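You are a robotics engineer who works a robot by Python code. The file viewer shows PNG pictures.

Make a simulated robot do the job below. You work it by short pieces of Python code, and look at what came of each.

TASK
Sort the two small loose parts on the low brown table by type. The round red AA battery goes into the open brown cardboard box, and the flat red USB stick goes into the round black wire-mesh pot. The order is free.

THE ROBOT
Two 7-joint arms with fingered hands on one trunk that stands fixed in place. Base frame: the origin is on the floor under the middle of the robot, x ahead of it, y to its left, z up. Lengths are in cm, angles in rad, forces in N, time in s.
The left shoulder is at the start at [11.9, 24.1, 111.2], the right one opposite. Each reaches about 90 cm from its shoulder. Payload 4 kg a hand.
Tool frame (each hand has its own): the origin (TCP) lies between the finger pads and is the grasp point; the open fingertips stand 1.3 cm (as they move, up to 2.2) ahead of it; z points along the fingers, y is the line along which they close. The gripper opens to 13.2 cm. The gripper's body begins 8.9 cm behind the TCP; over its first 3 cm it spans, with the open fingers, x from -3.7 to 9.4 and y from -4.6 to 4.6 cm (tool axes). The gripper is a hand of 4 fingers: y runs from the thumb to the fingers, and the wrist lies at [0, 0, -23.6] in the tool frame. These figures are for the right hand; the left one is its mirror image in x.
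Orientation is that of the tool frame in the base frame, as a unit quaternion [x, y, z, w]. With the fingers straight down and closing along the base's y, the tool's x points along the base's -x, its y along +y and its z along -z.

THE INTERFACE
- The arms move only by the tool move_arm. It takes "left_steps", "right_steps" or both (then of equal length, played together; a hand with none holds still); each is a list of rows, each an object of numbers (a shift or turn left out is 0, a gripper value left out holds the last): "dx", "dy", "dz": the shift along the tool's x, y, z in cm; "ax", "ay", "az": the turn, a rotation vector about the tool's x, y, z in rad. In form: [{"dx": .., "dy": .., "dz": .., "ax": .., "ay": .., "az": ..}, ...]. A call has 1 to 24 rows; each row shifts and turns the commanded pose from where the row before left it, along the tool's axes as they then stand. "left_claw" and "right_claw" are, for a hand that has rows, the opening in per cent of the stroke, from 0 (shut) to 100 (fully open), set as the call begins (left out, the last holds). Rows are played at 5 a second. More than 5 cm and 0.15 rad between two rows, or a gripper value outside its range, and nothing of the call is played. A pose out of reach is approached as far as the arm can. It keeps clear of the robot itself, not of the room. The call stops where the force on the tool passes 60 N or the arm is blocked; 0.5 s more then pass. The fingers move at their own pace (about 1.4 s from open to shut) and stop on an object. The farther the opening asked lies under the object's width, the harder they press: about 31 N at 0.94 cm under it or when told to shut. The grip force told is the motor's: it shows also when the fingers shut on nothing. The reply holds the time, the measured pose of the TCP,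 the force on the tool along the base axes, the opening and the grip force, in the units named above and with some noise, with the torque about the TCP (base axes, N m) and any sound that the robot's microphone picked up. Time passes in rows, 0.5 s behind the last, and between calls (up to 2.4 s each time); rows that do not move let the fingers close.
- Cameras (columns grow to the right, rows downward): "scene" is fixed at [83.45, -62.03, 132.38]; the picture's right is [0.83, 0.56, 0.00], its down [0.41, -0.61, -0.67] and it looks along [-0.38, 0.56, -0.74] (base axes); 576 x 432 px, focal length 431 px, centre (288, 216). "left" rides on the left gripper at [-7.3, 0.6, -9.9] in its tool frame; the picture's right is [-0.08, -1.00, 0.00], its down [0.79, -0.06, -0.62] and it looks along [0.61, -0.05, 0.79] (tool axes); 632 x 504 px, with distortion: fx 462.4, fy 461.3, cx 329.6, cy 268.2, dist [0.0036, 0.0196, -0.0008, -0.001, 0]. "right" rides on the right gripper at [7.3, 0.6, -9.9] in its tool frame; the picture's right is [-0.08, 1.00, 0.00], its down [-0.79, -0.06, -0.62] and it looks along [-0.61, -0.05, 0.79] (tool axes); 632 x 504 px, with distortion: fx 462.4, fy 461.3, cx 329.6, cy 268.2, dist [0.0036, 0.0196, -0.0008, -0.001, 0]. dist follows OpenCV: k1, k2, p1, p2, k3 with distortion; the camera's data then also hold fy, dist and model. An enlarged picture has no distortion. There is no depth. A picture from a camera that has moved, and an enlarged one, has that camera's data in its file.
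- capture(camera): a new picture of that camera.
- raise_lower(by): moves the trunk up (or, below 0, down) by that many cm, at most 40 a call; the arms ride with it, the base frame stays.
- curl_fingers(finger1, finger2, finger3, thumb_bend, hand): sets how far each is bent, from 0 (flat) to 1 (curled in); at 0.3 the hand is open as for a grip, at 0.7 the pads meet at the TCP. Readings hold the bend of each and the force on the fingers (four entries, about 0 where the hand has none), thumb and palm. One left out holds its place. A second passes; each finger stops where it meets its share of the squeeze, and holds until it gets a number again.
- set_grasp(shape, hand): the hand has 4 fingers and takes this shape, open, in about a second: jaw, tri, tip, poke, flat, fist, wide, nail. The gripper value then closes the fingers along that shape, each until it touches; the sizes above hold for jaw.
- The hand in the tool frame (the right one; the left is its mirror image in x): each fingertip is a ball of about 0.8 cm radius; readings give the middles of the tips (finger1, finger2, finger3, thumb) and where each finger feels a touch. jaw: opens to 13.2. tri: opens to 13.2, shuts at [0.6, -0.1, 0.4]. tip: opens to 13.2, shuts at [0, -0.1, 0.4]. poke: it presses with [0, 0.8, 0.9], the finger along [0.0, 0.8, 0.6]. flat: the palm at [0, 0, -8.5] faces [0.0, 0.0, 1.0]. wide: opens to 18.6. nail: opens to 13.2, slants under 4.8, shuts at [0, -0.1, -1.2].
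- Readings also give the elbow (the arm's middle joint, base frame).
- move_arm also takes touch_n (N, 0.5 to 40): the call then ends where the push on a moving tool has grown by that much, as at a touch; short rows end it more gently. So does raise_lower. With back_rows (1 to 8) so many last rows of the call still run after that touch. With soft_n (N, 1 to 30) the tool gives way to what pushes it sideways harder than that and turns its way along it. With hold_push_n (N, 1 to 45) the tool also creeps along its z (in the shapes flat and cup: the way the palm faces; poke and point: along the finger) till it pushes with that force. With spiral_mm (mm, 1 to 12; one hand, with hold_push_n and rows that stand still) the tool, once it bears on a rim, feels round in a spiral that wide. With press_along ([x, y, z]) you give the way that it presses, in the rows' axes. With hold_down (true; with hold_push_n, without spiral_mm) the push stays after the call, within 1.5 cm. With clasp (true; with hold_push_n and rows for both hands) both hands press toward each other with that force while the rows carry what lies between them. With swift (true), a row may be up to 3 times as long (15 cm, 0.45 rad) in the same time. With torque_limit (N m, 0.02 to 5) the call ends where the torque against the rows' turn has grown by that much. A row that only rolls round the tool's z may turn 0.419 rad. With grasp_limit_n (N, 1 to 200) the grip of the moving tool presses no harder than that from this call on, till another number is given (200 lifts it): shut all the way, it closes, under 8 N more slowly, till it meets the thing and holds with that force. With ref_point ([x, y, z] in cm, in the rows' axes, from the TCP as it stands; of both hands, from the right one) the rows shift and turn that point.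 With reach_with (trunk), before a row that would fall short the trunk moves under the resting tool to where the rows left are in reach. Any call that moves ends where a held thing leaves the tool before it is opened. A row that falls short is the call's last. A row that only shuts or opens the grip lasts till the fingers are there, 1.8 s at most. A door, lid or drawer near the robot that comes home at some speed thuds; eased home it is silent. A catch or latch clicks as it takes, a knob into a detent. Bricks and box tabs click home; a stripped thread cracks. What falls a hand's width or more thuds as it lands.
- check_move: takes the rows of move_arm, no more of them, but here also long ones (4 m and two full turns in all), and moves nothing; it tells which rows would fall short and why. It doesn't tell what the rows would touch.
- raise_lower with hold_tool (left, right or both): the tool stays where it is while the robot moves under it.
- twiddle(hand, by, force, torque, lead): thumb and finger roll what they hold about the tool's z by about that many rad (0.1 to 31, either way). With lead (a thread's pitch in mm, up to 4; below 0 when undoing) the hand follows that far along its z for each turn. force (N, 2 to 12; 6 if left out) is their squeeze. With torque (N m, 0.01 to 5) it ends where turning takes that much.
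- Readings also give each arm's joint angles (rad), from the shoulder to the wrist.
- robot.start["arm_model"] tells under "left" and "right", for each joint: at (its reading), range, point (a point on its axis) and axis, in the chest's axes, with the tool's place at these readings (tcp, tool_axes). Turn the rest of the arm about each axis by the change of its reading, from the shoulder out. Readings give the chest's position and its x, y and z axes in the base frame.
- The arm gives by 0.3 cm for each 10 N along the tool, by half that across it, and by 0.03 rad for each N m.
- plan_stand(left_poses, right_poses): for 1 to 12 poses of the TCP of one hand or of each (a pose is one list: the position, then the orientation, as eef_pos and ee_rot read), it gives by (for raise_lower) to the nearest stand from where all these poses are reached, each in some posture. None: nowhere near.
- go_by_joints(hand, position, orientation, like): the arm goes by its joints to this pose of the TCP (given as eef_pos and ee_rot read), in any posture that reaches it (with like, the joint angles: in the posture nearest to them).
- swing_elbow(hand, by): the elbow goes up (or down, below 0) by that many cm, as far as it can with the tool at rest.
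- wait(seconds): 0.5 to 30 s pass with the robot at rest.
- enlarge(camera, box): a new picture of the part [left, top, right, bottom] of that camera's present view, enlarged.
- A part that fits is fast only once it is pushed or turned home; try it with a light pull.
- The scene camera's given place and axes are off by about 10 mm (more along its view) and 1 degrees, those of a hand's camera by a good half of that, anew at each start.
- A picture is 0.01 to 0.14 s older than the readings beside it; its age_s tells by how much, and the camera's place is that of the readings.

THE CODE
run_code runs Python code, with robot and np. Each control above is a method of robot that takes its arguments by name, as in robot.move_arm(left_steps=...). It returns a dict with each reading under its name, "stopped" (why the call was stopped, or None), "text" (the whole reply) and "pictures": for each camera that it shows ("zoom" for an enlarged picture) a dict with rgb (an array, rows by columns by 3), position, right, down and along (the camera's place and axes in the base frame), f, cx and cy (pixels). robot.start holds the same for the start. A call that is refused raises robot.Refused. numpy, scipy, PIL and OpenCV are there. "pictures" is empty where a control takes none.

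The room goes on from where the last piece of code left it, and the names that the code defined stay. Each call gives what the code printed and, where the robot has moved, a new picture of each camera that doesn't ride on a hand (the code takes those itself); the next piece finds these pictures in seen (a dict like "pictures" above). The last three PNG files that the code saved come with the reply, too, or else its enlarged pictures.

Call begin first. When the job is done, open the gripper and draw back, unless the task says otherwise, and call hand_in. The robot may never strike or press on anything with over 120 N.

Request:
begin()

```text
The code runs in /workdir/runs/start0.
time_s: 0.0
left_eef_pos: [52.76, 5.97, 96.18]
left_ee_rot: [0.0, 1.0, 0.0, 0.0]
left_ft_force: [0.2, -0.2, 0.6]
left_moment: [0.01, 0.03, 0.0]
left_grip_width: 13.2
left_gripper_force: 0.1
left_shape: jaw
left_bend: [0.3, 0.3, 0.3, 0.3]
left_finger forces: [0.0, 0.0, 0.0, 0.0, 0.0, 0.1]
left_fingertips: [[-2.34, 7.44, 0.57], [-0.04, 7.41, 0.56], [2.31, 7.44, 0.49], [-0.04, -7.69, 0.43]]
left_joint angles: [2.491, 0.337, 1.026, 1.812, 2.136, 1.192, -0.379]
left_elbow: [39.58, 33.24, 129.98]
right_eef_pos: [47.02, -29.94, 89.9]
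right_ee_rot: [0.0, 1.0, 0.0, 0.0]
right_ft_force: [-0.9, -0.5, 0.8]
right_moment: [-0.01, -0.01, 0.0]
right_grip_width: 13.2
right_gripper_force: 0.2
right_shape: jaw
right_bend: [0.3, 0.3, 0.3, 0.3]
right_finger forces: [0.0, 0.1, 0.1, 0.0, 0.0, 0.0]
right_fingertips: [[2.24, 7.4, 0.51], [-0.02, 7.41, 0.46], [-2.32, 7.43, 0.52], [0.01, -7.54, 0.33]]
right_joint angles: [2.944, 0.11, -0.124, 2.189, -0.091, -0.478, -1.649]
right_elbow: [29.91, -28.22, 140.39]
trunk travel left (down, up): [-12.8, 22.3]
chest position: [9.95, -0.03, 111.67]
chest axes: [[0.9639, -0.0002, -0.2664], [0.0002, 1.0, 0.0], [0.2664, 0.0, 0.9639]]
at 0 s; pictures: scene
```

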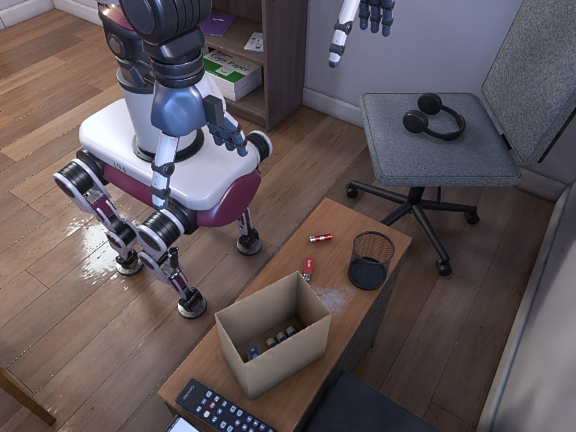

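```python
from PIL import Image
print(robot.start.keys())
print(robot.start['arm_model'])
for k,v in robot.start['pictures'].items():
    print(k,{a:b for a,b in v.items() if a!='rgb'})
def save(p,name,scale=1):
    im=Image.fromarray(p['rgb'] if isinstance(p,dict) else p)
    if scale!=1: im=im.resize((int(im.width*scale),int(im.height*scale)),Image.LANCZOS)
    im.save(name)
z=robot.enlarge(camera='scene',box=[270,195,420,310])
print(z['text'])
save(z['pictures']['zoom'],'z.png')
L=robot.capture(camera='left'); save(L['pictures']['left'],'l.png')
R=robot.capture(camera='right'); save(R['pictures']['right'],'r.png')
print(L['text']);print(R['text'])
print({a:b for a,b in L['pictures']['left'].items() if a!='rgb'})
print({a:b for a,b in z['pictures']['zoom'].items() if a!='rgb'})
```

```text
dict_keys(['stopped', 'text', 'time_s', 'left_eef_pos', 'left_ee_rot', 'left_ft_force', 'left_moment', 'left_grip_width', 'left_gripper_force', 'left_shape', 'left_bend', 'left_finger forces', 'left_fingertips', 'left_joint angles', 'left_elbow', 'right_eef_pos', 'right_ee_rot', 'right_ft_force', 'right_moment', 'right_grip_width', 'right_gripper_force', 'right_shape', 'right_bend', 'right_finger forces', 'right_fingertips', 'right_joint angles', 'right_elbow', 'trunk travel left (down, up)', 'chest position', 'chest axes', 'pictures', 'arm_model'])
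{'left': {'at': [2.49146, 0.33667, 1.0266, 1.81235, 2.13611, 1.19136, -0.37856], 'range': [[-1.15192, 2.96706], [-0.40143, 2.56563], [-2.56563, 2.56563], [0.03491, 2.51327], [-2.86234, 2.86234], [-2.00713, 2.00713], [-3.00197, 3.00197]], 'point': [[2.0, 17.02, 0.0], [2.0, 24.12, 0.0], [7.88, 27.52, 7.74], [23.38, 33.0, 25.52], [29.85, 24.64, 24.98], [39.1, 6.04, 19.26], [40.57, 6.04, 13.96]], 'axis': [[0.0, -1.0, 0.0], [-0.796, 0.0, 0.6053], [-0.5713, -0.3303, -0.7513], [0.5775, 0.4887, -0.654], [-0.4296, 0.8631, 0.2656], [0.8956, 0.3695, 0.2478], [-0.2666, -0.0002, 0.9638]], 'slides': [False, False, False, False, False, False, False], 'tcp': [45.4, 6.05, -3.52], 'tool_axes': [[-0.9638, 0.0, -0.2666], [0.0, 1.0, 0.0002], [0.2666, 0.0002, -0.9638]]}, 'right': {'at': [2.94507, 0.10961, -0.12392, 2.18934, -0.09093, -0.47839, -1.64986], 'range': [[-1.15192, 2.96706], [-0.40143, 2.56563], [-2.56563, 2.56563], [0.03491, 2.51327], [-2.86234, 2.86234], [-2.00713, 2.00713], [-3.00197, 3.00197]], 'point': [[2.0, -17.02, 0.0], [2.0, -24.12, 0.0], [4.0, -25.25, 10.04], [11.62, -28.25, 32.83], [20.69, -29.11, 27.44], [35.3, -29.9, 11.63], [36.76, -29.9, 6.32]], 'axis': [[0.0, -1.0, 0.0], [0.9807, 0.0, -0.1953], [0.1942, -0.1094, 0.9748], [0.1424, 0.9864, 0.0824], [0.6782, -0.0366, -0.7339], [-0.0764, -0.9969, -0.0209], [0.2656, -0.0002, -0.9641]], 'slides': [False, False, False, False, False, False, False], 'tcp': [41.57, -29.9, -11.16], 'tool_axes': [[-0.9641, 0.0003, -0.2656], [0.0003, 1.0, -0.0001], [0.2656, -0.0002, -0.9641]]}}
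scene {'position': array([ 83.45, -62.03, 132.38]), 'right': array([0.8293, 0.5589, 0.    ]), 'down': array([ 0.4125, -0.6121, -0.6746]), 'along': array([-0.377 ,  0.5594, -0.7382]), 'f': 431.4, 'cx': 288.0, 'cy': 216.0, 'age_s': 0.044}
right {'position': array([ 39.53, -29.32,  99.71]), 'right': array([7.940e-02, 9.969e-01, 4.000e-04]), 'down': array([ 0.7847, -0.0627,  0.6166]), 'along': array([ 0.6146, -0.0486, -0.7873]), 'f': 462.4, 'cx': 329.6, 'cy': 268.2, 'fy': 461.3, 'dist': array([ 0.0036,  0.0196, -0.0008, -0.001 ,  0.    ]), 'model': 'radial', 'age_s': 0.025}
left {'position': array([ 60.08,   6.72, 105.99]), 'right': array([ 0.0779, -0.9969, -0.    ]), 'down': array([-0.7847, -0.0614,  0.6168]), 'along': array([-0.6149, -0.048 , -0.7872]), 'f': 462.4, 'cx': 329.6, 'cy': 268.2, 'fy': 461.3, 'dist': array([ 0.0036,  0.0196, -0.0008, -0.001 ,  0.    ]), 'model': 'radial', 'age_s': 0.032}
3.76 times; it has an f, cx and cy of its own
taken
taken
{'position': array([ 60.08,   6.72, 105.99]), 'right': array([ 0.0779, -0.9969, -0.    ]), 'down': array([-0.7847, -0.0614,  0.6168]), 'along': array([-0.6149, -0.048 , -0.7872]), 'f': 462.4, 'cx': 329.6, 'cy': 268.2, 'fy': 461.3, 'dist': array([ 0.0036,  0.0196, -0.0008, -0.001 ,  0.    ]), 'model': 'radial', 'age_s': 0.032}
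{'position': array([ 83.45, -62.03, 132.38]), 'right': array([0.8293, 0.5589, 0.    ]), 'down': array([ 0.4125, -0.6121, -0.6746]), 'along': array([-0.377 ,  0.5594, -0.7382]), 'f': 1620.5, 'cx': 73.9, 'cy': 78.9, 'age_s': 0.044}
at 0 s; pictures: z.png, l.png, r.png
```

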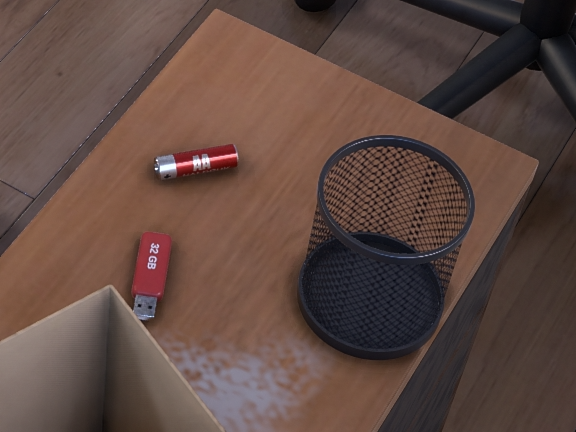

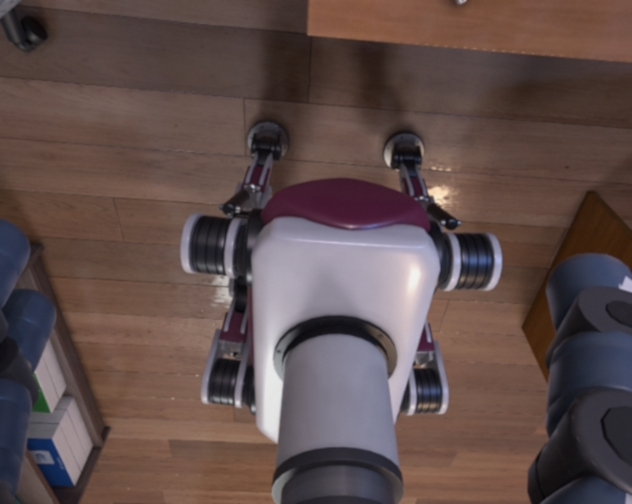

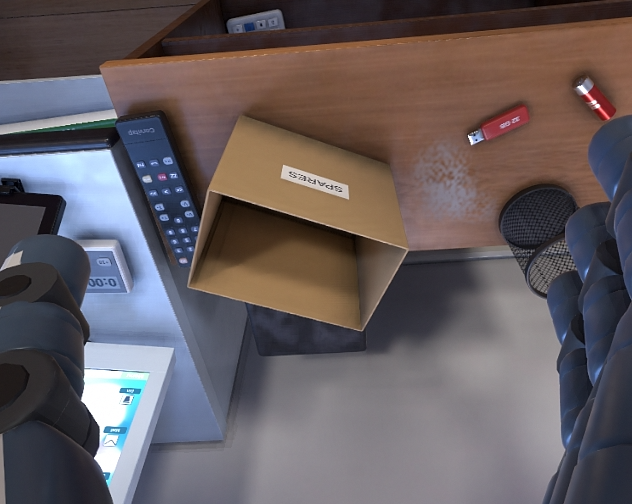

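```python
import cv2
from scipy.spatial.transform import Rotation as Rot
np.set_printoptions(precision=2,suppress=True,linewidth=150)
def ray(p,u,v):
    if 'dist' in p and p['dist'] is not None:
        K=np.array([[p['f'],0,p['cx']],[0,p['fy'],p['cy']],[0,0,1]])
        x,y=cv2.undistortPoints(np.array([[[u,v]]],float),K,np.array(p['dist'],float))[0,0]
    else:
        x=(u-p['cx'])/p['f']; y=(v-p['cy'])/p.get('fy',p['f'])
    d=x*np.array(p['right'])+y*np.array(p['down'])+np.array(p['along'])
    return np.array(p['position'],float),d/np.linalg.norm(d)
def onz(p,u,v,z):
    o,d=ray(p,u,v); return o+d*(z-o[2])/d[2]
def tri(*obs):
    A=np.zeros((3,3));b=np.zeros(3);rs=[ray(*o) for o in obs]
    for o,d in rs:
        M=np.eye(3)-np.outer(d,d);A+=M;b+=M@o
    x=np.linalg.solve(A,b)
    return x,[round(float(np.linalg.norm(np.cross(x-o,d))),2) for o,d in rs]
def proj(p,X):
    d=np.array(X,float)-p['position']
    c=np.array([d@p['right'],d@p['down'],d@p['along']])
    if 'dist' in p and p['dist'] is not None:
        K=np.array([[p['f'],0,p['cx']],[0,p['fy'],p['cy']],[0,0,1]])
        return cv2.projectPoints(c.reshape(1,3),np.zeros(3),np.zeros(3),K,np.array(p['dist'],float))[0][0,0]
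    return np.array([p['cx']+p['f']*c[0]/c[2],p['cy']+p['f']*c[1]/c[2]])
S0=robot.start['pictures']['scene'];Z0=z['pictures']['zoom'];R0=R['pictures']['right'];L0=L['pictures']['left']
print('bat+',tri((Z0,160,167),(R0,582,83)))
print('bat-',tri((Z0,237,155),(R0,610,113)))
print('usb plug',tri((Z0,144,316),(R0,469,139)))
print('usb end',tri((Z0,157,234),(R0,527,112)))
print('table corner',tri((Z0,217,10),(L0,307,35)))
print('table corner2',tri((S0,158,392),(R0,101,66)))
print('box top corners')
for a,b in [((297,271),(408,249)),((331,315),(362,331)),((245,364),(188,287)),((215,315),(210,190))]:
    print(tri((S0,*a),(R0,*b)))
zz=robot.enlarge(camera='scene',box=[150,255,350,405]); save(zz['pictures']['zoom'],'z.png')
zr=robot.enlarge(camera='right',box=[432,50,632,210]); save(zr['pictures']['zoom'],'zr.png')
```

```text
bat+ (array([53.52, -8.33, 57.67]), [0.09, 0.09])
bat- (array([56.67, -4.73, 57.19]), [0.01, 0.01])
usb plug (array([ 58.16, -17.4 ,  56.94]), [0.09, 0.09])
usb end (array([ 55.86, -12.43,  57.28]), [0.05, 0.05])
table corner (array([48.81,  8.  , 54.2 ]), [0.74, 0.74])
table corner2 (array([ 49.04, -51.02,  55.59]), [0.45, 0.45])
box top corners
(array([ 60.56, -25.08,  70.88]), [0.14, 0.14])
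(array([ 69.65, -28.94,  70.45]), [0.17, 0.17])
(array([ 63.25, -43.12,  70.5 ]), [0.2, 0.2])
(array([ 54.4 , -39.27,  70.56]), [0.37, 0.37])
at 0 s; pictures: z.png, zr.png
```

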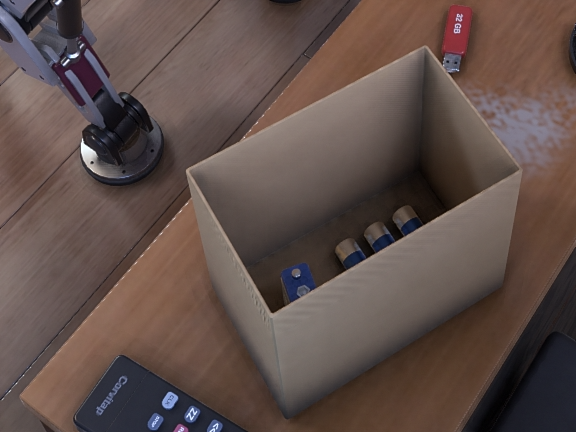

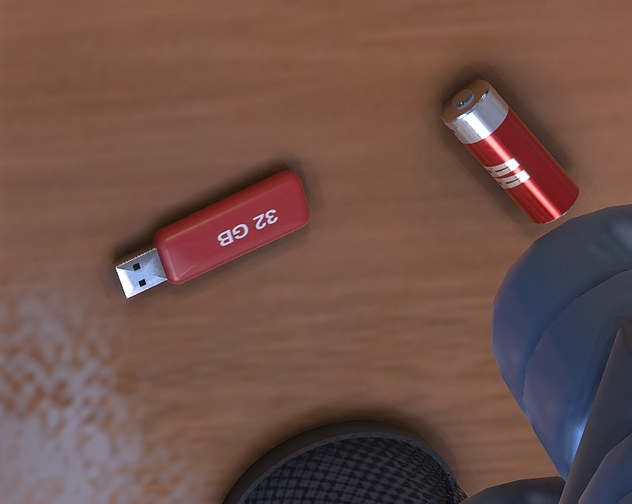

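```python
state=dict(robot.start)
def upd(r):
    global state
    state={**state,**{k:v for k,v in r.items() if k not in('pictures',)}}
    return r
def pose(h):
    return np.array(state[h+'_eef_pos'],float),Rot.from_quat(state[h+'_ee_rot'])
def down(yaw_deg):
    return Rot.from_euler('z',yaw_deg,degrees=True)*Rot.from_quat([0,1,0,0])
def rows_to(p0,R0_,p1,R1,step=3.0,astep=0.12,n=None):
    p0=np.array(p0,float);p1=np.array(p1,float)
    rv=(R0_.inv()*R1).as_rotvec()
    if n is None: n=max(1,int(np.ceil(max(np.linalg.norm(p1-p0)/step,np.linalg.norm(rv)/astep))))
    rows=[];Rc=R0_
    for i in range(n):
        d=Rc.inv().apply((p1-p0)/n);a=rv/n
        rows.append(dict(dx=float(d[0]),dy=float(d[1]),dz=float(d[2]),ax=float(a[0]),ay=float(a[1]),az=float(a[2])))
        Rc=Rc*Rot.from_rotvec(a)
    return rows
def brief(h):
    s=state
    print(h,'t',s['time_s'],'pos',s[h+'_eef_pos'],'rot',s[h+'_ee_rot'],'F',s[h+'_ft_force'],'w',s[h+'_grip_width'],'gf',s[h+'_gripper_force'],'ff',s[h+'_finger forces'],'stopped',s['stopped'])
def chk(h,p1,R1):
    p0,R0_=pose(h)
    rows=rows_to(p0,R0_,p1,R1,n=12)
    r=robot.check_move(**{h+'_steps':rows});print(r['text']);return r
r=upd(robot.set_grasp(shape='nail',hand='right'));print(r['text'])
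for nm,p,yaw in [('bat',[55.1,-6.5,56.5],49),('usb',[56.7,-14.3,56.5],-65),('usb',[56.7,-14.3,56.5],115)]:
    print(nm,yaw);chk('right',p,down(yaw))
    print(robot.plan_stand(right_poses=[list(p)+list(down(yaw).as_quat())])['text'])
for nm,p,yaw in [('bat',[55.1,-6.5,56.5],49),('bat',[55.1,-6.5,56.5],-131),('usb',[56.7,-14.3,56.5],-65),('usb',[56.7,-14.3,56.5],115)]:
    print('L',nm,yaw);chk('left',p,down(yaw))
    print(robot.plan_stand(left_poses=[list(p)+list(down(yaw).as_quat())])['text'])
# pot
for u,v in [(320,195),(474,205),(385,136),(408,259)]:
    print('rim',onz(Z0,u,v,66.5))
for u,v in [(299,290),(444,300),(372,358)]:
    print('base',onz(Z0,u,v,56.7))
R1=robot.capture(camera='right'); save(R1['pictures']['right'],'r.png')
```

```text
time_s: 0.9
left_eef_pos: [52.76, 5.98, 96.18]
left_ee_rot: [0.0, 1.0, 0.0, 0.0]
left_ft_force: [-0.4, 0.0, 1.0]
left_moment: [0.01, -0.02, -0.02]
left_grip_width: 13.2
left_gripper_force: 0.0
left_shape: jaw
left_bend: [0.3, 0.3, 0.3, 0.3]
left_finger forces: [0.1, 0.0, 0.0, 0.1, 0.1, 0.1]
left_fingertips: [[-2.34, 7.44, 0.57], [-0.04, 7.41, 0.56], [2.31, 7.44, 0.49], [-0.04, -7.69, 0.43]]
left_joint angles: [2.492, 0.337, 1.026, 1.812, 2.136, 1.192, -0.379]
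left_elbow: [39.58, 33.24, 129.98]
right_eef_pos: [47.02, -29.93, 89.9]
right_ee_rot: [0.0, 1.0, 0.0, 0.0]
right_ft_force: [0.1, -0.1, 0.6]
right_moment: [0.0, 0.0, -0.01]
right_grip_width: 13.21
right_gripper_force: 0.0
right_shape: nail
right_bend: [0.04, 0.3, 0.04, 0.25]
right_finger forces: [0.0, 0.0, 0.0, 0.1, 0.0, 0.0]
right_fingertips: [[2.31, 10.03, -1.06], [-0.02, 7.41, 0.46], [-2.32, 9.99, -0.98], [0.01, -7.58, 0.5]]
right_joint angles: [2.944, 0.11, -0.124, 2.189, -0.091, -0.478, -1.649]
right_elbow: [29.76, -27.98, 140.48]
trunk travel left (down, up): [-12.8, 22.3]
chest position: [9.96, -0.03, 111.67]
chest axes: [[0.9639, 0.0, -0.2664], [0.0, 1.0, 0.0], [0.2664, 0.0, 0.9639]]
bat 49
every row is in reach
right fingertips at the last pose, as now bent (base frame): [[46.0, -1.6, 57.5], [49.5, -1.6, 56.0], [49.1, 1.8, 57.5], [60.8, -11.5, 56.1]]
by: -10.0
usb -65
every row is in reach
right fingertips at the last pose, as now bent (base frame): [[64.8, -8.0, 57.5], [63.4, -11.2, 56.0], [66.7, -12.2, 57.5], [49.8, -17.5, 56.1]]
by: -10.0
usb 115
every row is in reach
right fingertips at the last pose, as now bent (base frame): [[48.6, -20.6, 57.5], [50.0, -17.4, 56.0], [46.6, -16.4, 57.5], [63.6, -11.1, 56.1]]
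by: -10.0
L bat 49
every row is in reach
left fingertips at the last pose, as now bent (base frame): [[51.0, 0.2, 56.0], [49.5, -1.6, 56.0], [48.0, -3.3, 56.0], [60.8, -11.4, 56.1]]
by: -10.0
L bat -131
every row is in reach
left fingertips at the last pose, as now bent (base frame): [[59.2, -13.0, 56.0], [60.7, -11.3, 56.0], [62.2, -9.6, 56.0], [49.4, -1.4, 56.1]]
by: -10.0
L usb -65
left hand would fall short: row 11, 12 (row 11: the arm would meet the robot's body; short by 1.2 cm and 0.035 rad; the last pose is in reach with the trunk moved by -10.0 cm; with reach_with the robot looks for a place from which the rows are in reach)
left fingertips at the last pose, as now bent (base frame): [[64.4, -13.2, 56.0], [63.4, -11.1, 56.0], [62.4, -9.0, 56.0], [49.8, -17.4, 56.1]]
by: None
L usb 115
left hand would fall short: row 11, 12 (row 11: the arm would meet the robot's body; short by 1.0 cm and 0.035 rad; the last pose is in reach with the trunk moved by -10.0 cm; with reach_with the robot looks for a place from which the rows are in reach)
left fingertips at the last pose, as now bent (base frame): [[49.0, -15.3, 56.0], [50.0, -17.3, 56.0], [51.0, -19.4, 56.0], [63.6, -11.0, 56.1]]
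by: -10.0
rim [ 64.9  -11.74  66.5 ]
rim [71.77 -7.89 66.5 ]
rim [65.88 -6.25 66.5 ]
rim [ 70.47 -12.89  66.5 ]
base [ 64.39 -10.97  56.7 ]
base [71.48 -7.02 56.7 ]
base [ 69.86 -12.71  56.7 ]
at 1 s; pictures: scene, r.png
```

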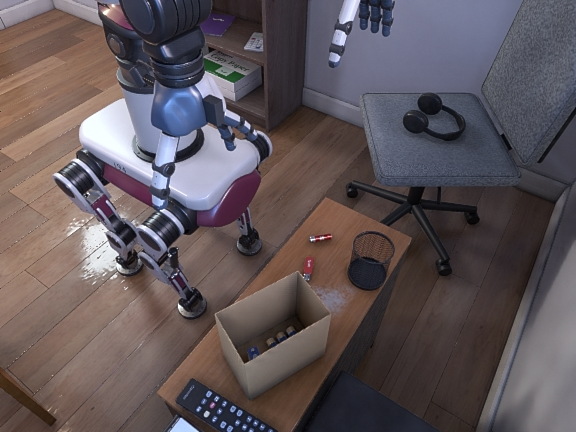

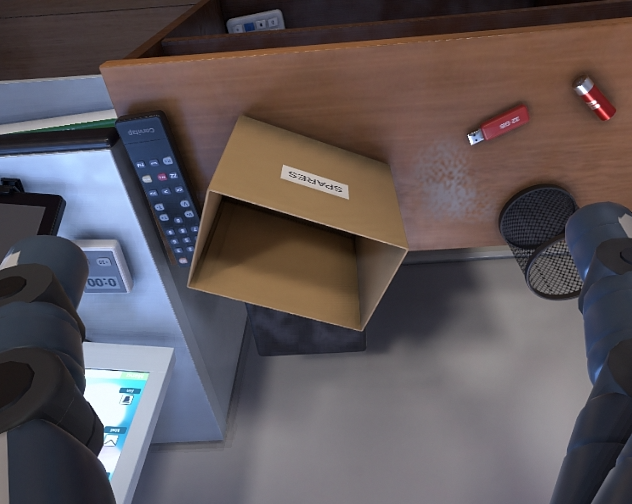

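```python
def go(h,p1,R1=None,step=3.0,astep=0.12,claw=None,n=None,**kw):
    p0,R0_=pose(h)
    if R1 is None: R1=R0_
    rows=rows_to(p0,R0_,p1,R1,step,astep,n)
    r=None
    while rows:
        a={h+'_steps':rows[:24]};rows=rows[24:]
        if claw is not None: a[h+'_claw']=claw
        r=upd(robot.move_arm(**a,**kw))
        if r['stopped']: break
    brief(h);return r
def claw(h,v,n=3,**kw):
    r=upd(robot.move_arm(**{h+'_steps':[{'dx':0}]*n,h+'_claw':v},**kw));brief(h);return r
chk('left',[47,28,98],down(0))
r=go('left',[47,28,98],down(0))
for c in [36,28,20,12,0]:
    r=claw('right',c);print(c,state['right_fingertips'],state['right_bend'])
r=claw('right',22)
R1=robot.capture(camera='right'); save(R1['pictures']['right'],'r.png')
zz=robot.enlarge(camera='scene',box=[130,70,290,220]); save(zz['pictures']['zoom'],'z.png')
```

```text
every row is in reach
left fingertips at the last pose, as now bent (base frame): [[49.3, 35.5, 97.5], [47.0, 35.5, 97.5], [44.7, 35.5, 97.5], [47.0, 20.5, 97.6]]
left t 3.0 pos [46.77, 28.05, 98.01] rot [0.0, 1.0, -0.001, 0.001] F [0.2, 0.2, 0.8] w 13.21 gf 0.0 ff [0.0, 0.0, 0.0, 0.0, 0.1, 0.1] stopped None
right t 5.5 pos [47.01, -29.95, 89.9] rot [0.0, 1.0, 0.0, 0.0] F [0.2, -1.0, 0.1] w 4.79 gf 0.1 ff [0.1, 0.0, 0.0, 0.1, 0.1, 0.0] stopped None
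36 [[2.34, 10.21, -1.22], [0.02, 3.1, -1.11], [-2.28, 10.18, -1.24], [-0.02, -3.44, -1.23]] [0.01, 0.59, 0.01, 0.42]
right t 6.5 pos [47.01, -29.95, 89.9] rot [0.0, 1.0, 0.0, 0.0] F [-0.3, 0.9, -0.3] w 3.7 gf 0.0 ff [0.1, 0.1, 0.0, 0.0, 0.1, 0.0] stopped None
28 [[2.34, 10.33, -1.24], [0.01, 2.51, -1.02], [-2.33, 10.26, -1.17], [0.0, -2.79, -1.39]] [0.01, 0.64, 0.01, 0.46]
right t 8.0 pos [47.01, -29.95, 89.9] rot [0.0, 1.0, 0.0, 0.0] F [0.4, -0.7, 0.2] w 2.42 gf 0.0 ff [0.0, 0.0, 0.0, 0.0, 0.0, 0.1] stopped None
20 [[2.32, 9.82, -0.78], [-0.01, 2.1, -1.13], [-2.32, 9.72, -0.82], [-0.05, -2.28, -1.26]] [0.05, 0.67, 0.05, 0.5]
right t 9.2 pos [47.01, -29.95, 89.9] rot [0.0, 1.0, 0.0, -0.001] F [0.6, -0.2, -0.1] w 1.44 gf 0.0 ff [0.0, 0.0, 0.1, 0.0, 0.0, 0.1] stopped None
12 [[2.26, 10.21, -1.19], [-0.02, 1.63, -1.17], [-2.31, 10.25, -1.27], [-0.04, -1.78, -1.31]] [0.01, 0.71, 0.01, 0.55]
right t 10.9 pos [47.01, -29.95, 89.9] rot [0.0, 1.0, 0.0, -0.001] F [-0.3, 0.3, -0.2] w 0.0 gf 31.0 ff [0.0, 0.0, 0.0, 0.1, 0.0, 0.0] stopped None
0 [[2.34, 9.14, -0.35], [0.04, 0.32, -1.18], [-2.3, 9.11, -0.3], [0.01, -0.68, -1.38]] [0.13, 0.77, 0.13, 0.9]
right t 12.4 pos [47.01, -29.95, 89.9] rot [0.0, 1.0, 0.0, 0.0] F [-0.1, 0.0, 0.5] w 2.83 gf 0.0 ff [0.1, 0.0, 0.0, 0.1, 0.0, 0.1] stopped None
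at 12 s; pictures: scene, r.png, z.png
```

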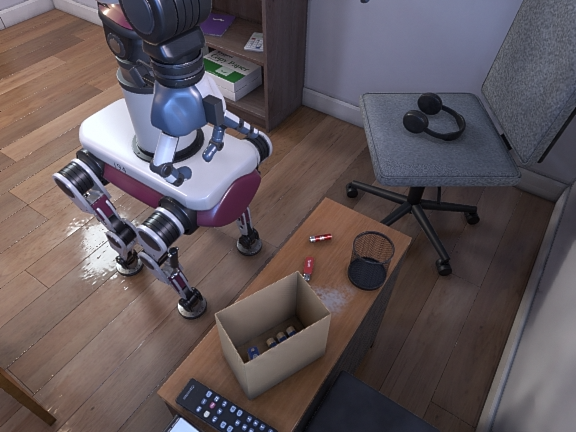

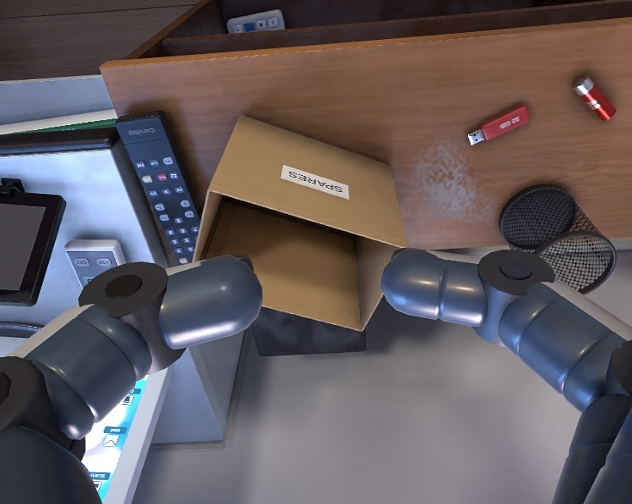

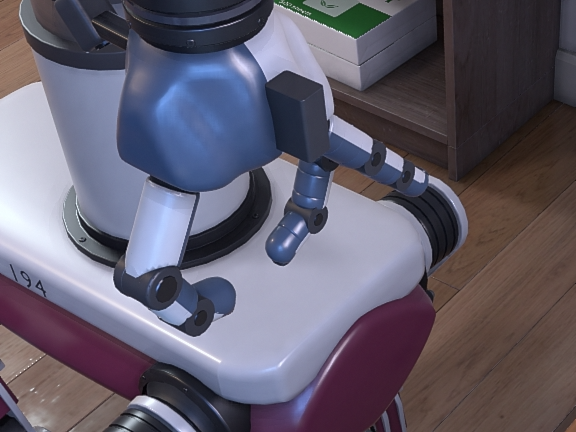

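```python
p,_=pose('right')
xd=(p+[0,0,4])-S0['position'];xd/=np.linalg.norm(xd)
yd=np.cross([0,0,-1],xd);yd/=np.linalg.norm(yd);zd=np.cross(xd,yd)
Rv=Rot.from_matrix(np.c_[xd,yd,zd]);print(Rv.as_matrix())
rr=chk('right',p+[3,-2,2],Rv)
if 'every row' in rr['text']:
    go('right',p+[3,-2,2],Rv)
def profile(name,h='right',xpl=0):
    p,Rr=pose(h)
    c=proj(S0,p+Rr.apply([0,1,-6]))
    b=[int(c[0]-100),int(max(0,c[1]-75)),int(c[0]+100),int(max(0,c[1]-75)+150)]
    P=robot.enlarge(camera='scene',box=b)['pictures']['zoom']
    s=30
    ys=np.arange(-10*s,13*s)/s;zs=np.arange(-15*s,3*s)/s
    Y,Zz=np.meshgrid(ys,zs)
    X=p+Rr.apply(np.stack([Y*0+xpl,Y,Zz],-1).reshape(-1,3))-P['position']
    u=P['cx']+P['f']*(X@P['right'])/(X@P['along']);v=P['cy']+P['f']*(X@P['down'])/(X@P['along'])
    im=cv2.remap(P['rgb'],u.reshape(Y.shape).astype('f4'),v.reshape(Y.shape).astype('f4'),cv2.INTER_CUBIC)
    for y in range(-10,13,2):
        cv2.line(im,((y+10)*s,0),((y+10)*s,im.shape[0]),(255,255,0) if y==0 else (0,200,0),1);cv2.putText(im,str(y),((y+10)*s+2,12),0,0.45,(255,255,0),1)
    for zq in range(-14,3,2):
        cv2.line(im,(0,(zq+15)*s),(im.shape[1],(zq+15)*s),(255,255,0) if zq==0 else (0,200,0),1);cv2.putText(im,str(zq),(2,(zq+15)*s-2),0,0.45,(255,255,0),1)
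    for t in state[h+'_fingertips']:
        cv2.circle(im,(int((t[1]+10)*s),int((t[2]+15)*s)),int(.8*s),(255,0,0),1)
    save(im,name)
claw('right',13);print(state['right_fingertips'],state['right_bend']);profile('nail.png')
upd(robot.set_grasp(shape='tip',hand='right'));claw('right',13);print(state['right_fingertips'],state['right_bend']);profile('tip.png')
upd(robot.set_grasp(shape='jaw',hand='right'));claw('right',13);print(state['right_fingertips'],state['right_bend']);profile('jaw.png')
```

```text
[[-0.59  0.66  0.47]
 [ 0.52  0.75 -0.41]
 [-0.62 -0.   -0.78]]
every row is in reach
right fingertips at the last pose, as now bent (base frame): [[54.8, -22.6, 91.4], [51.0, -29.7, 92.7], [57.5, -24.9, 94.3], [47.9, -33.2, 92.8]]
right t 16.6 pos [50.04, -31.82, 92.01] rot [0.335, 0.883, -0.115, 0.309] F [-0.3, 0.3, -0.1] w 2.83 gf 0.1 ff [0.1, 0.0, 0.0, 0.0, 0.1, 0.0] stopped None
right t 18.0 pos [50.02, -31.82, 92.0] rot [0.334, 0.883, -0.116, 0.308] F [-0.6, -0.3, -0.8] w 1.62 gf 0.0 ff [0.0, 0.1, 0.1, 0.1, 0.1, 0.1] stopped None
[[2.33, 10.3, -1.21], [-0.01, 1.58, -1.11], [-2.18, 10.39, -1.19], [-0.02, -1.8, -1.17]] [0.01, 0.71, 0.01, 0.54]
right t 22.2 pos [50.02, -31.82, 92.0] rot [0.334, 0.883, -0.116, 0.308] F [0.2, -0.2, -0.8] w 1.82 gf 0.1 ff [0.0, 0.0, 0.1, 0.0, 0.1, 0.0] stopped None
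[[2.29, 9.81, -0.78], [-0.02, 1.65, 0.47], [-2.32, 9.82, -0.77], [0.01, -1.87, 0.32]] [0.04, 0.65, 0.04, 0.64]
right t 26.1 pos [50.02, -31.82, 92.0] rot [0.334, 0.883, -0.116, 0.308] F [0.5, -0.3, 0.4] w 1.67 gf 0.1 ff [0.0, 0.0, 0.1, 0.1, 0.0, 0.0] stopped None
[[2.29, 1.58, 0.49], [0.02, 1.65, 0.47], [-2.37, 1.57, 0.48], [-0.01, -1.92, 0.34]] [0.65, 0.65, 0.65, 0.65]
at 26 s; pictures: scene, nail.png, tip.png, jaw.png
```

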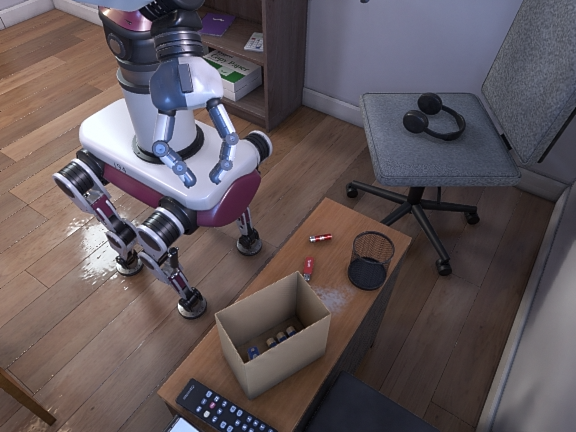

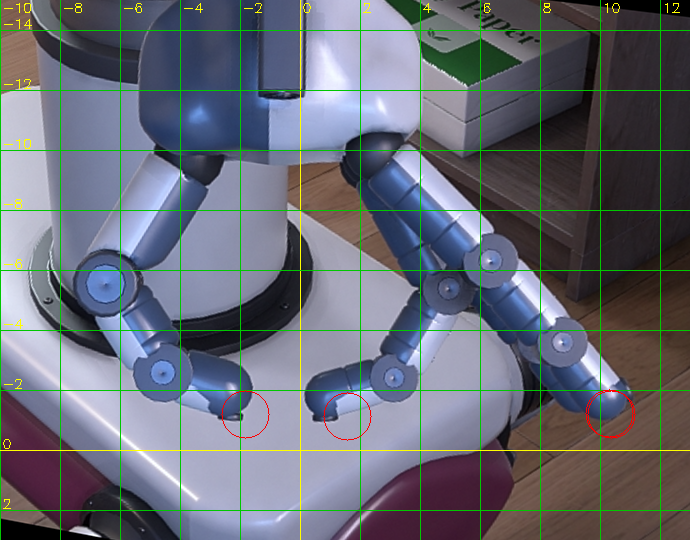

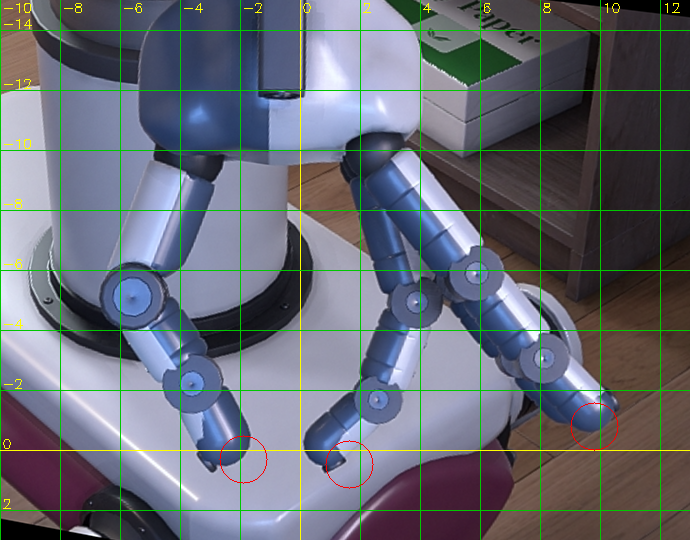

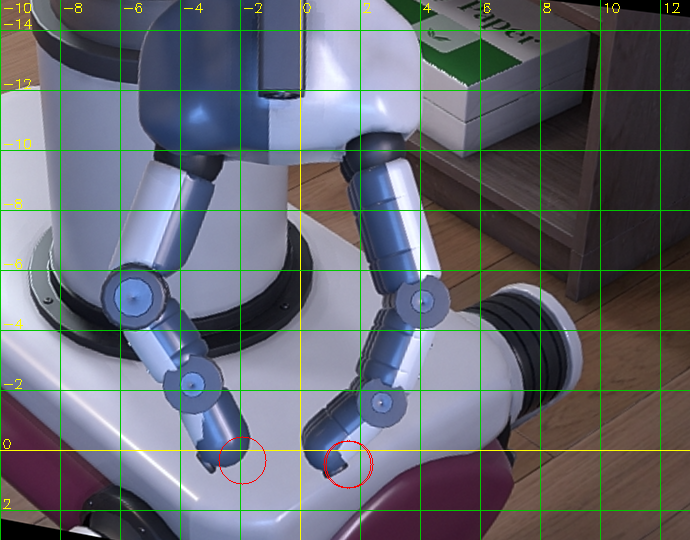

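```python
go('right',[50,-22,92],down(20),claw=45)
r=upd(robot.raise_lower(by=-10));brief('right');brief('left')
chk('right',[55.1,-6.5,72],down(49))
go('right',[55.1,-6.5,78],down(49))
go('right',[55.1,-6.5,70],down(49))
print(state['right_elbow'],state['right_joint angles'])
def cap(c='right',name='r.png'):
    P=robot.capture(camera=c)['pictures'][c];save(P,name);return P
def zoom(c,box,name='z.png'):
    P=robot.enlarge(camera=c,box=[int(b) for b in box])['pictures']['zoom'];save(P,name);return P
Ra=cap()
c=proj(Ra,[55.1,-6.5,57.2]);print(c)
Za=zoom('right',[c[0]-100,max(0,c[1]-80),c[0]+100,max(0,c[1]-80)+160])
```

```text
right t 28.8 pos [49.85, -21.99, 91.74] rot [-0.174, 0.985, 0.0, -0.002] F [0.0, -0.2, -0.4] w 5.91 gf 0.0 ff [0.1, 0.0, 0.0, 0.0, 0.1, 0.0] stopped None
right t 30.6 pos [49.95, -22.1, 82.08] rot [-0.173, 0.985, 0.0, 0.001] F [0.1, -0.5, -0.3] w 5.91 gf 0.1 ff [0.0, 0.1, 0.0, 0.0, 0.0, 0.0] stopped None
left t 30.6 pos [46.86, 28.01, 88.26] rot [0.0, 1.0, -0.002, 0.0] F [0.1, 0.9, 0.2] w 13.21 gf 0.0 ff [0.1, 0.0, 0.0, 0.1, 0.1, 0.1] stopped None
every row is in reach
right fingertips at the last pose, as now bent (base frame): [[50.7, -5.8, 71.3], [52.2, -4.0, 71.3], [53.7, -2.3, 71.3], [58.0, -9.1, 71.5]]
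right t 32.3 pos [55.04, -6.39, 77.91] rot [-0.417, 0.909, -0.002, -0.002] F [-0.2, 0.8, -0.2] w 5.91 gf 0.1 ff [0.1, 0.1, 0.0, 0.0, 0.1, 0.0] stopped None
right t 33.2 pos [55.03, -6.62, 69.78] rot [-0.417, 0.909, 0.003, 0.0] F [-0.1, -1.1, 0.1] w 5.91 gf 0.0 ff [0.1, 0.1, 0.0, 0.0, 0.0, 0.0] stopped None
[51.03, -35.14, 107.84] [2.435, 0.4, 1.058, 2.011, -1.504, -1.096, -0.897]
[329.06  98.76]
at 33 s; pictures: scene, r.png, z.png
```

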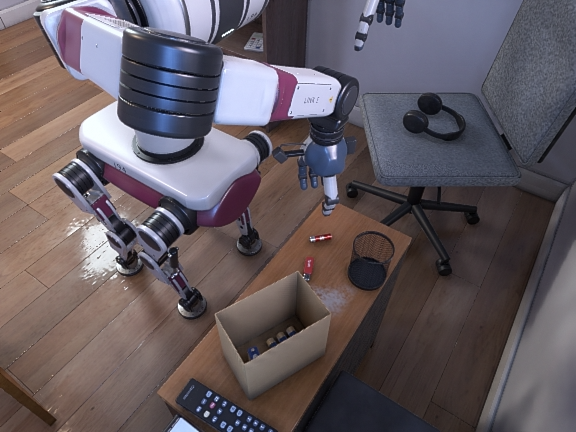

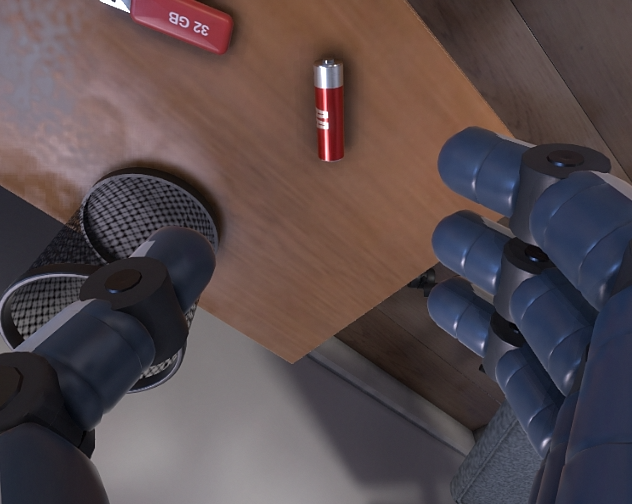

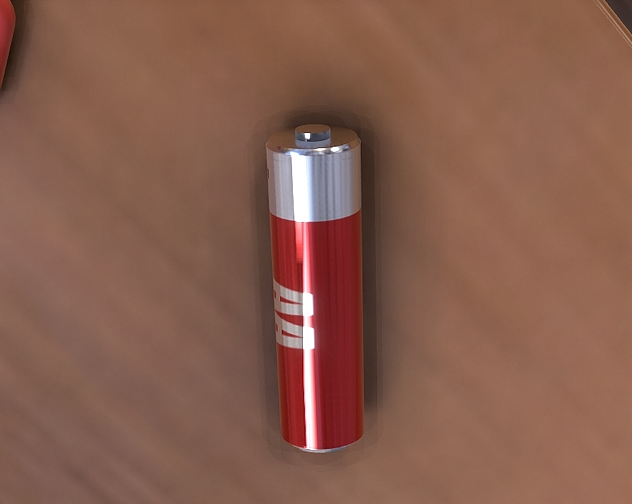

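```python
ZR0=zr['pictures']['zoom']
print('nub',tri((Za,312,132),(ZR0,462,98)),tri((Za,312,132),(ZR0,462,98),(Z0,156,166)))
go('right',[50,-12.3,70],down(49))
Rb=cap('right','rb.png')
c=proj(Rb,[55.1,-6.5,57.2]);print(c)
Zb=zoom('right',[c[0]-100,max(0,c[1]-80),c[0]+100,max(0,c[1]-80)+160],'zb.png')
c=proj(Rb,[56.9,-14.9,57.2]);print(c)
Ub=zoom('right',[max(0,c[0]-100),max(0,c[1]-80),max(0,c[0]-100)+200,max(0,c[1]-80)+160],'ub.png')
```

```text
nub (array([54.19, -7.38, 55.22]), [0.07, 0.07]) (array([53.48, -8.21, 57.49]), [0.53, 0.25, 0.33])
right t 34.3 pos [50.18, -12.17, 70.19] rot [-0.411, 0.911, -0.001, 0.001] F [0.3, 0.9, 0.4] w 5.91 gf 0.0 ff [0.0, 0.0, 0.1, 0.1, 0.1, 0.0] stopped None
[340.34 231.78]
[202.69 158.7 ]
at 34 s; pictures: scene, rb.png, zb.png, ub.png
```

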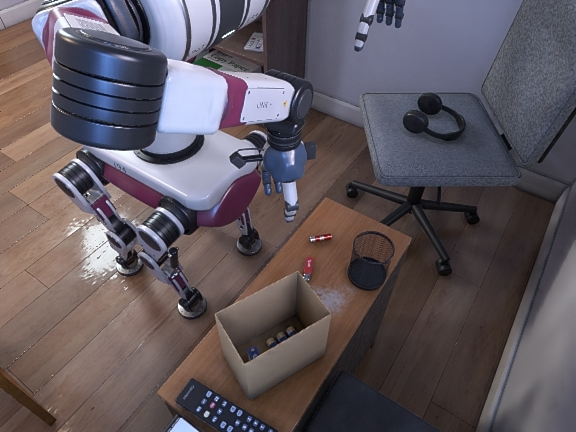

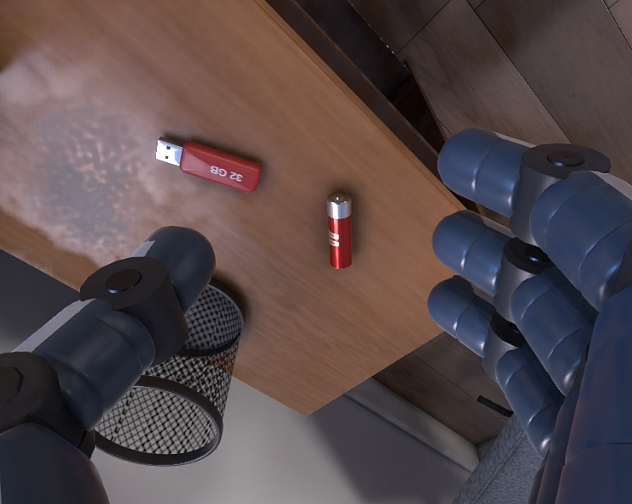

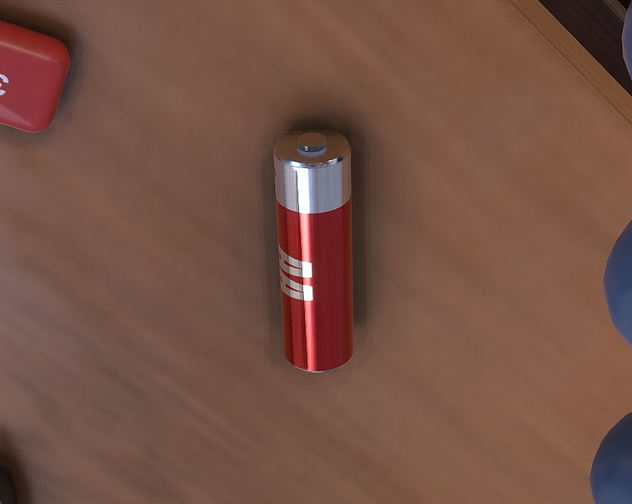

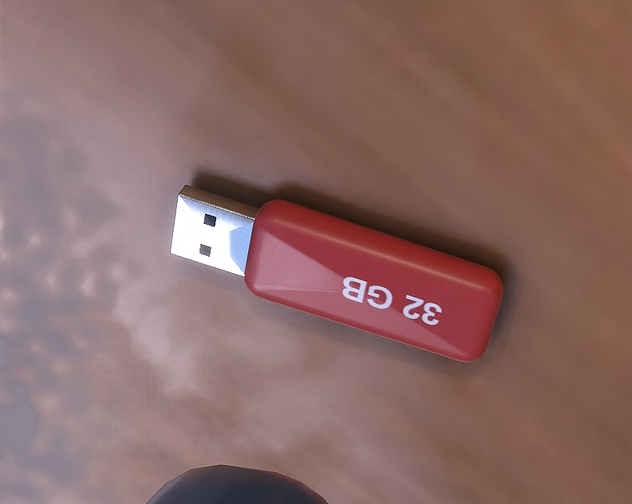

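```python
print('nub',tri((Za,312,132),(Zb,312,141)),tri((Za,312,132),(Zb,312,141),(ZR0,462,98)))
print('band',tri((Za,315,221),(Zb,314,213)))
print('end top',tri((Za,322,450),(Zb,319,371)))
print('hole1',tri((Ub,209,219),(ZR0,136,267)),'hole2',tri((Ub,205,250),(ZR0,142,283)))
print('table corner',tri((Ra,294,364),(Rb,309,415)), tri((Ra,294,364),(Rb,309,415),(Z0,538,160)))
p,Rr=pose('right')
for t in state['right_fingertips']: print(t,proj(Rb,p+Rr.apply(t)))
# battery width
for P,a,b in [(Za,(273,290),(363,290)),(Zb,(280,270),(353,270))]:
    print(np.linalg.norm(onz(P,*a,56.6)-onz(P,*b,56.6)))
im=Rb['rgb'].copy()
for t in state['right_fingertips']:
    X=p+Rr.apply(t);c=proj(Rb,X);dd=np.linalg.norm(X-Rb['position'])
    cv2.circle(im,(int(c[0]),int(c[1])),int(462*.8/dd),(255,255,0),1)
save(im,'r.png',1.5)
```

```text
nub (array([54.28, -7.39, 55.09]), [0.0, 0.0]) (array([54.2 , -7.41, 55.24]), [0.05, 0.05, 0.09])
band (array([55.06, -6.57, 55.88]), [0.01, 0.01])
end top (array([57.79, -3.69, 55.76]), [0.0, 0.0])
hole1 (array([ 58.38, -16.49,  55.79]), [0.04, 0.04]) hole2 (array([ 58.94, -16.23,  55.76]), [0.05, 0.05])
table corner (array([74.59,  8.62, 52.9 ]), [0.12, 0.12]) (array([71.7 ,  6.21, 55.79]), [0.25, 0.29, 0.09])
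[2.36, 3.85, 0.54] [482.39 165.78]
[0.0, 3.72, 0.6] [465.77 245.35]
[-2.3, 3.83, 0.47] [462.35 310.21]
[-0.03, -3.84, 0.32] [189.15 269.19]
1.425796120518196
1.4050313572483581
at 34 s; pictures: r.png
```

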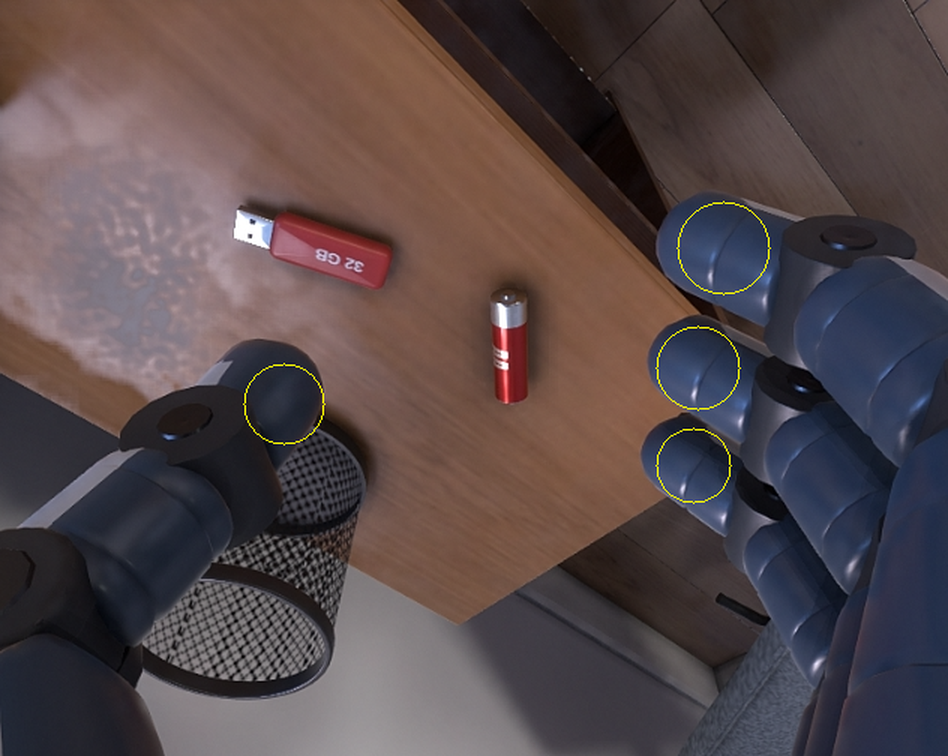

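```python
go('right',[55.7,-5.8,68],down(48),claw=34)
go('right',[55.7,-5.8,61],down(48),step=1.5,touch_n=4)
Rc=cap('right','r.png')
c=proj(Rc,[55.8,-5.7,56]);print(c)
Zc=zoom('right',[c[0]-130,max(0,c[1]-104),c[0]+130,max(0,c[1]-104)+208],'zc.png')
Sc=zoom('scene',[270,170,400,280],'zs.png')
```

```text
right t 35.3 pos [55.58, -5.7, 67.99] rot [-0.408, 0.913, -0.001, -0.002] F [0.0, -0.2, 0.2] w 4.33 gf 0.0 ff [0.1, 0.1, 0.1, 0.0, 0.0, 0.1] stopped None
right t 38.6 pos [55.65, -5.93, 60.96] rot [-0.409, 0.913, -0.001, -0.001] F [0.0, 0.4, -0.1] w 4.53 gf 0.0 ff [0.0, 0.1, 0.1, 0.0, 0.0, 0.1] stopped None
[329.83 177.45]
at 39 s; pictures: scene, r.png, zc.png, zs.png
```

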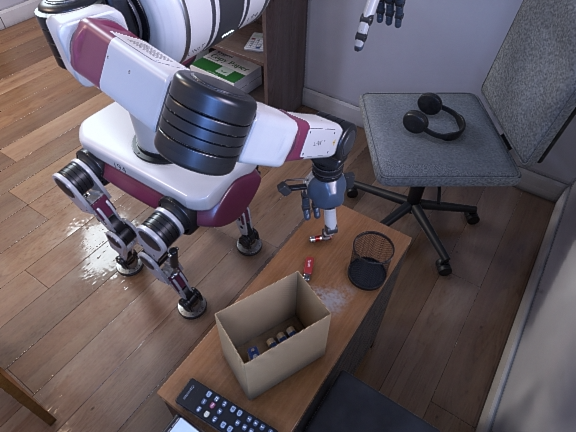

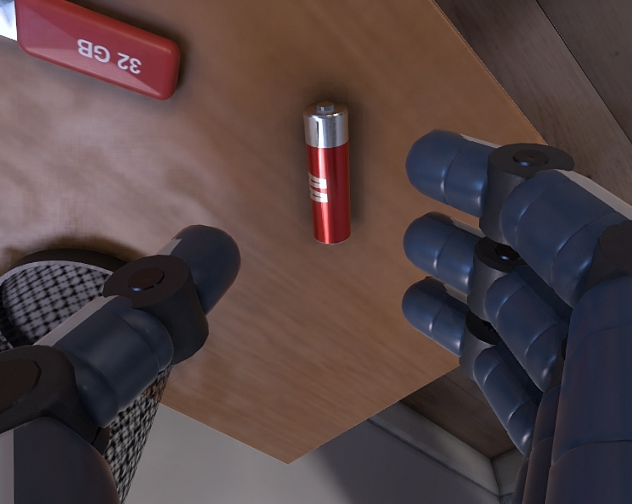

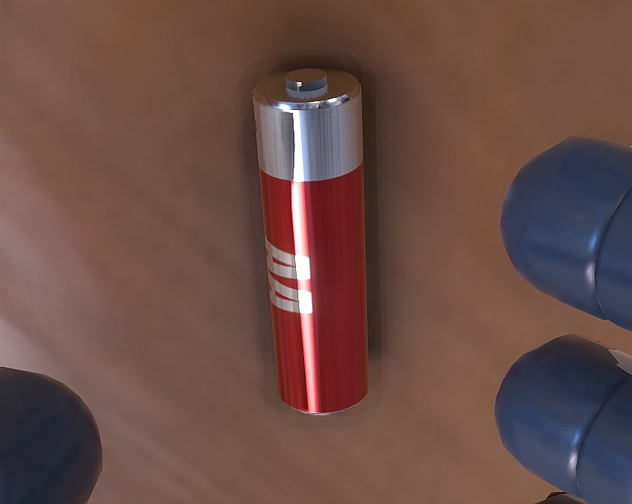

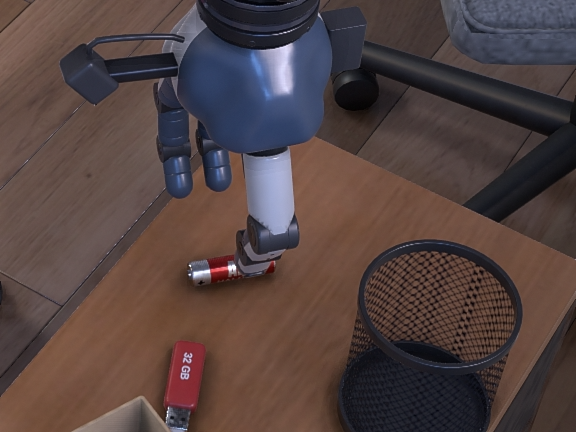

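```python
a=tri((Za,312,132),(Zb,312,141),(Zc,307,77));b=tri((Za,315,221),(Zb,314,213),(Zc,312,181));e=tri((Za,322,450),(Zb,319,371),(Zc,323,413))
print(a,b,e)
p,Rr=pose('right')
for X in (a,b,e): print(Rr.inv().apply(X[0]-p))
for zt in (55,55.5,56):
    A=onz(Zc,307,77,zt+.7);E=onz(Zc,323,413,zt+1.3)
    print(zt,A,E,(A+E)/2,np.linalg.norm((A-E)[:2]),np.degrees(np.arctan2(*(E-A)[1::-1])),np.linalg.norm(onz(Zc,266,250,zt+.7)-onz(Zc,366,250,zt+.7)))
```

```text
(array([54.29, -7.38, 55.07]), [0.01, 0.01, 0.02]) (array([55.08, -6.53, 55.85]), [0.03, 0.03, 0.06]) (array([57.74, -3.74, 55.96]), [0.03, 0.07, 0.1])
[1.97 0.06 5.89]
[0.81 0.03 5.11]
[-3.04 -0.09  4.99]
55 [54.13 -7.5  55.7 ] [57.65 -3.81 56.3 ] [55.89 -5.65 56.  ] 5.103304275368271 46.30975226335044 1.4892535305360475
55.5 [54.   -7.61 56.2 ] [57.4  -4.05 56.8 ] [55.7  -5.83 56.5 ] 4.921680793114944 46.315980941892484 1.4402649275578858
56 [53.88 -7.72 56.7 ] [57.15 -4.29 57.3 ] [55.52 -6.01 57.  ] 4.740057373483751 46.32268694549936 1.391276324579725
at 39 s; pictures: none, as the robot has not moved
```

```python
go('right',[55.9,-5.6,59],down(46.5),step=1.0,touch_n=3)
r=go('right',[55.9,-5.6,55.0],down(46.5),step=0.25,touch_n=2.5)
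print(r['text'])
Rd=cap('right','r.png')
Sc=zoom('scene',[270,170,400,280],'zs.png')
```

```text
right t 39.8 pos [55.92, -5.54, 59.04] rot [-0.392, 0.92, 0.002, 0.003] F [0.9, 0.0, -0.3] w 4.53 gf 0.1 ff [0.0, 0.1, 0.0, 0.0, 0.1, 0.1] stopped None
right t 42.7 pos [55.93, -5.44, 56.49] rot [-0.392, 0.92, 0.002, 0.003] F [-0.2, 0.1, 1.2] w 4.55 gf 0.1 ff [0.2, 0.2, 0.0, 0.1, 0.0, 0.0] stopped stopped in row 12 (right hand): the force on the tool changed by as much as was asked; the commanded pose now lies on the row's line, as far along as the tool got
time_s: 42.7
left_eef_pos: [46.97, 28.09, 88.06]
left_ee_rot: [0.0, 1.0, -0.002, 0.0]
left_ft_force: [-1.4, 0.4, 0.8]
left_moment: [0.0, 0.0, 0.0]
left_grip_width: 13.21
left_gripper_force: 0.0
left_shape: jaw
left_bend: [0.3, 0.3, 0.3, 0.3]
left_finger forces: [0.1, 0.0, 0.1, 0.0, 0.0, 0.1]
left_fingertips: [[-2.34, 7.44, 0.57], [-0.04, 7.41, 0.56], [2.31, 7.44, 0.49], [-0.04, -7.69, 0.43]]
left_joint angles: [2.964, 1.21, 1.119, 2.384, 1.967, 1.588, -0.456]
left_elbow: [30.65, 55.15, 110.08]
right_eef_pos: [55.93, -5.44, 56.49]
right_ee_rot: [-0.392, 0.92, 0.002, 0.003]
right_ft_force: [-0.2, 0.1, 1.2]
right_moment: [0.03, 0.01, 0.02]
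right_grip_width: 4.55
right_gripper_force: 0.1
right_shape: jaw
right_bend: [0.57, 0.57, 0.57, 0.56]
right_finger forces: [0.2, 0.2, 0.0, 0.1, 0.0, 0.0]
right_fingertips: [[2.24, 3.05, 0.54], [0.03, 2.94, 0.47], [-2.32, 3.07, 0.53], [-0.07, -3.22, 0.29]]
right_touch: [[2.77, 2.95, 1.41], -, -, -]
right_joint angles: [2.183, 0.272, 0.923, 1.801, -1.726, -0.935, -0.799]
right_elbow: [52.91, -30.77, 99.14]
right joints allow a turn about the tool's z of: [3.84, -2.094]
trunk travel left (down, up): [-2.7, 32.4]
chest position: [17.61, 0.01, 101.56]
chest axes: [[0.8265, 0.0, -0.563], [0.0, 1.0, 0.0], [0.563, 0.0, 0.8265]]
stopped in row 12 (right hand): the force on the tool changed by as much as was asked; the commanded pose now lies on the row's line, as far along as the tool got
at 43 s; pictures: scene, r.png, zs.png
```

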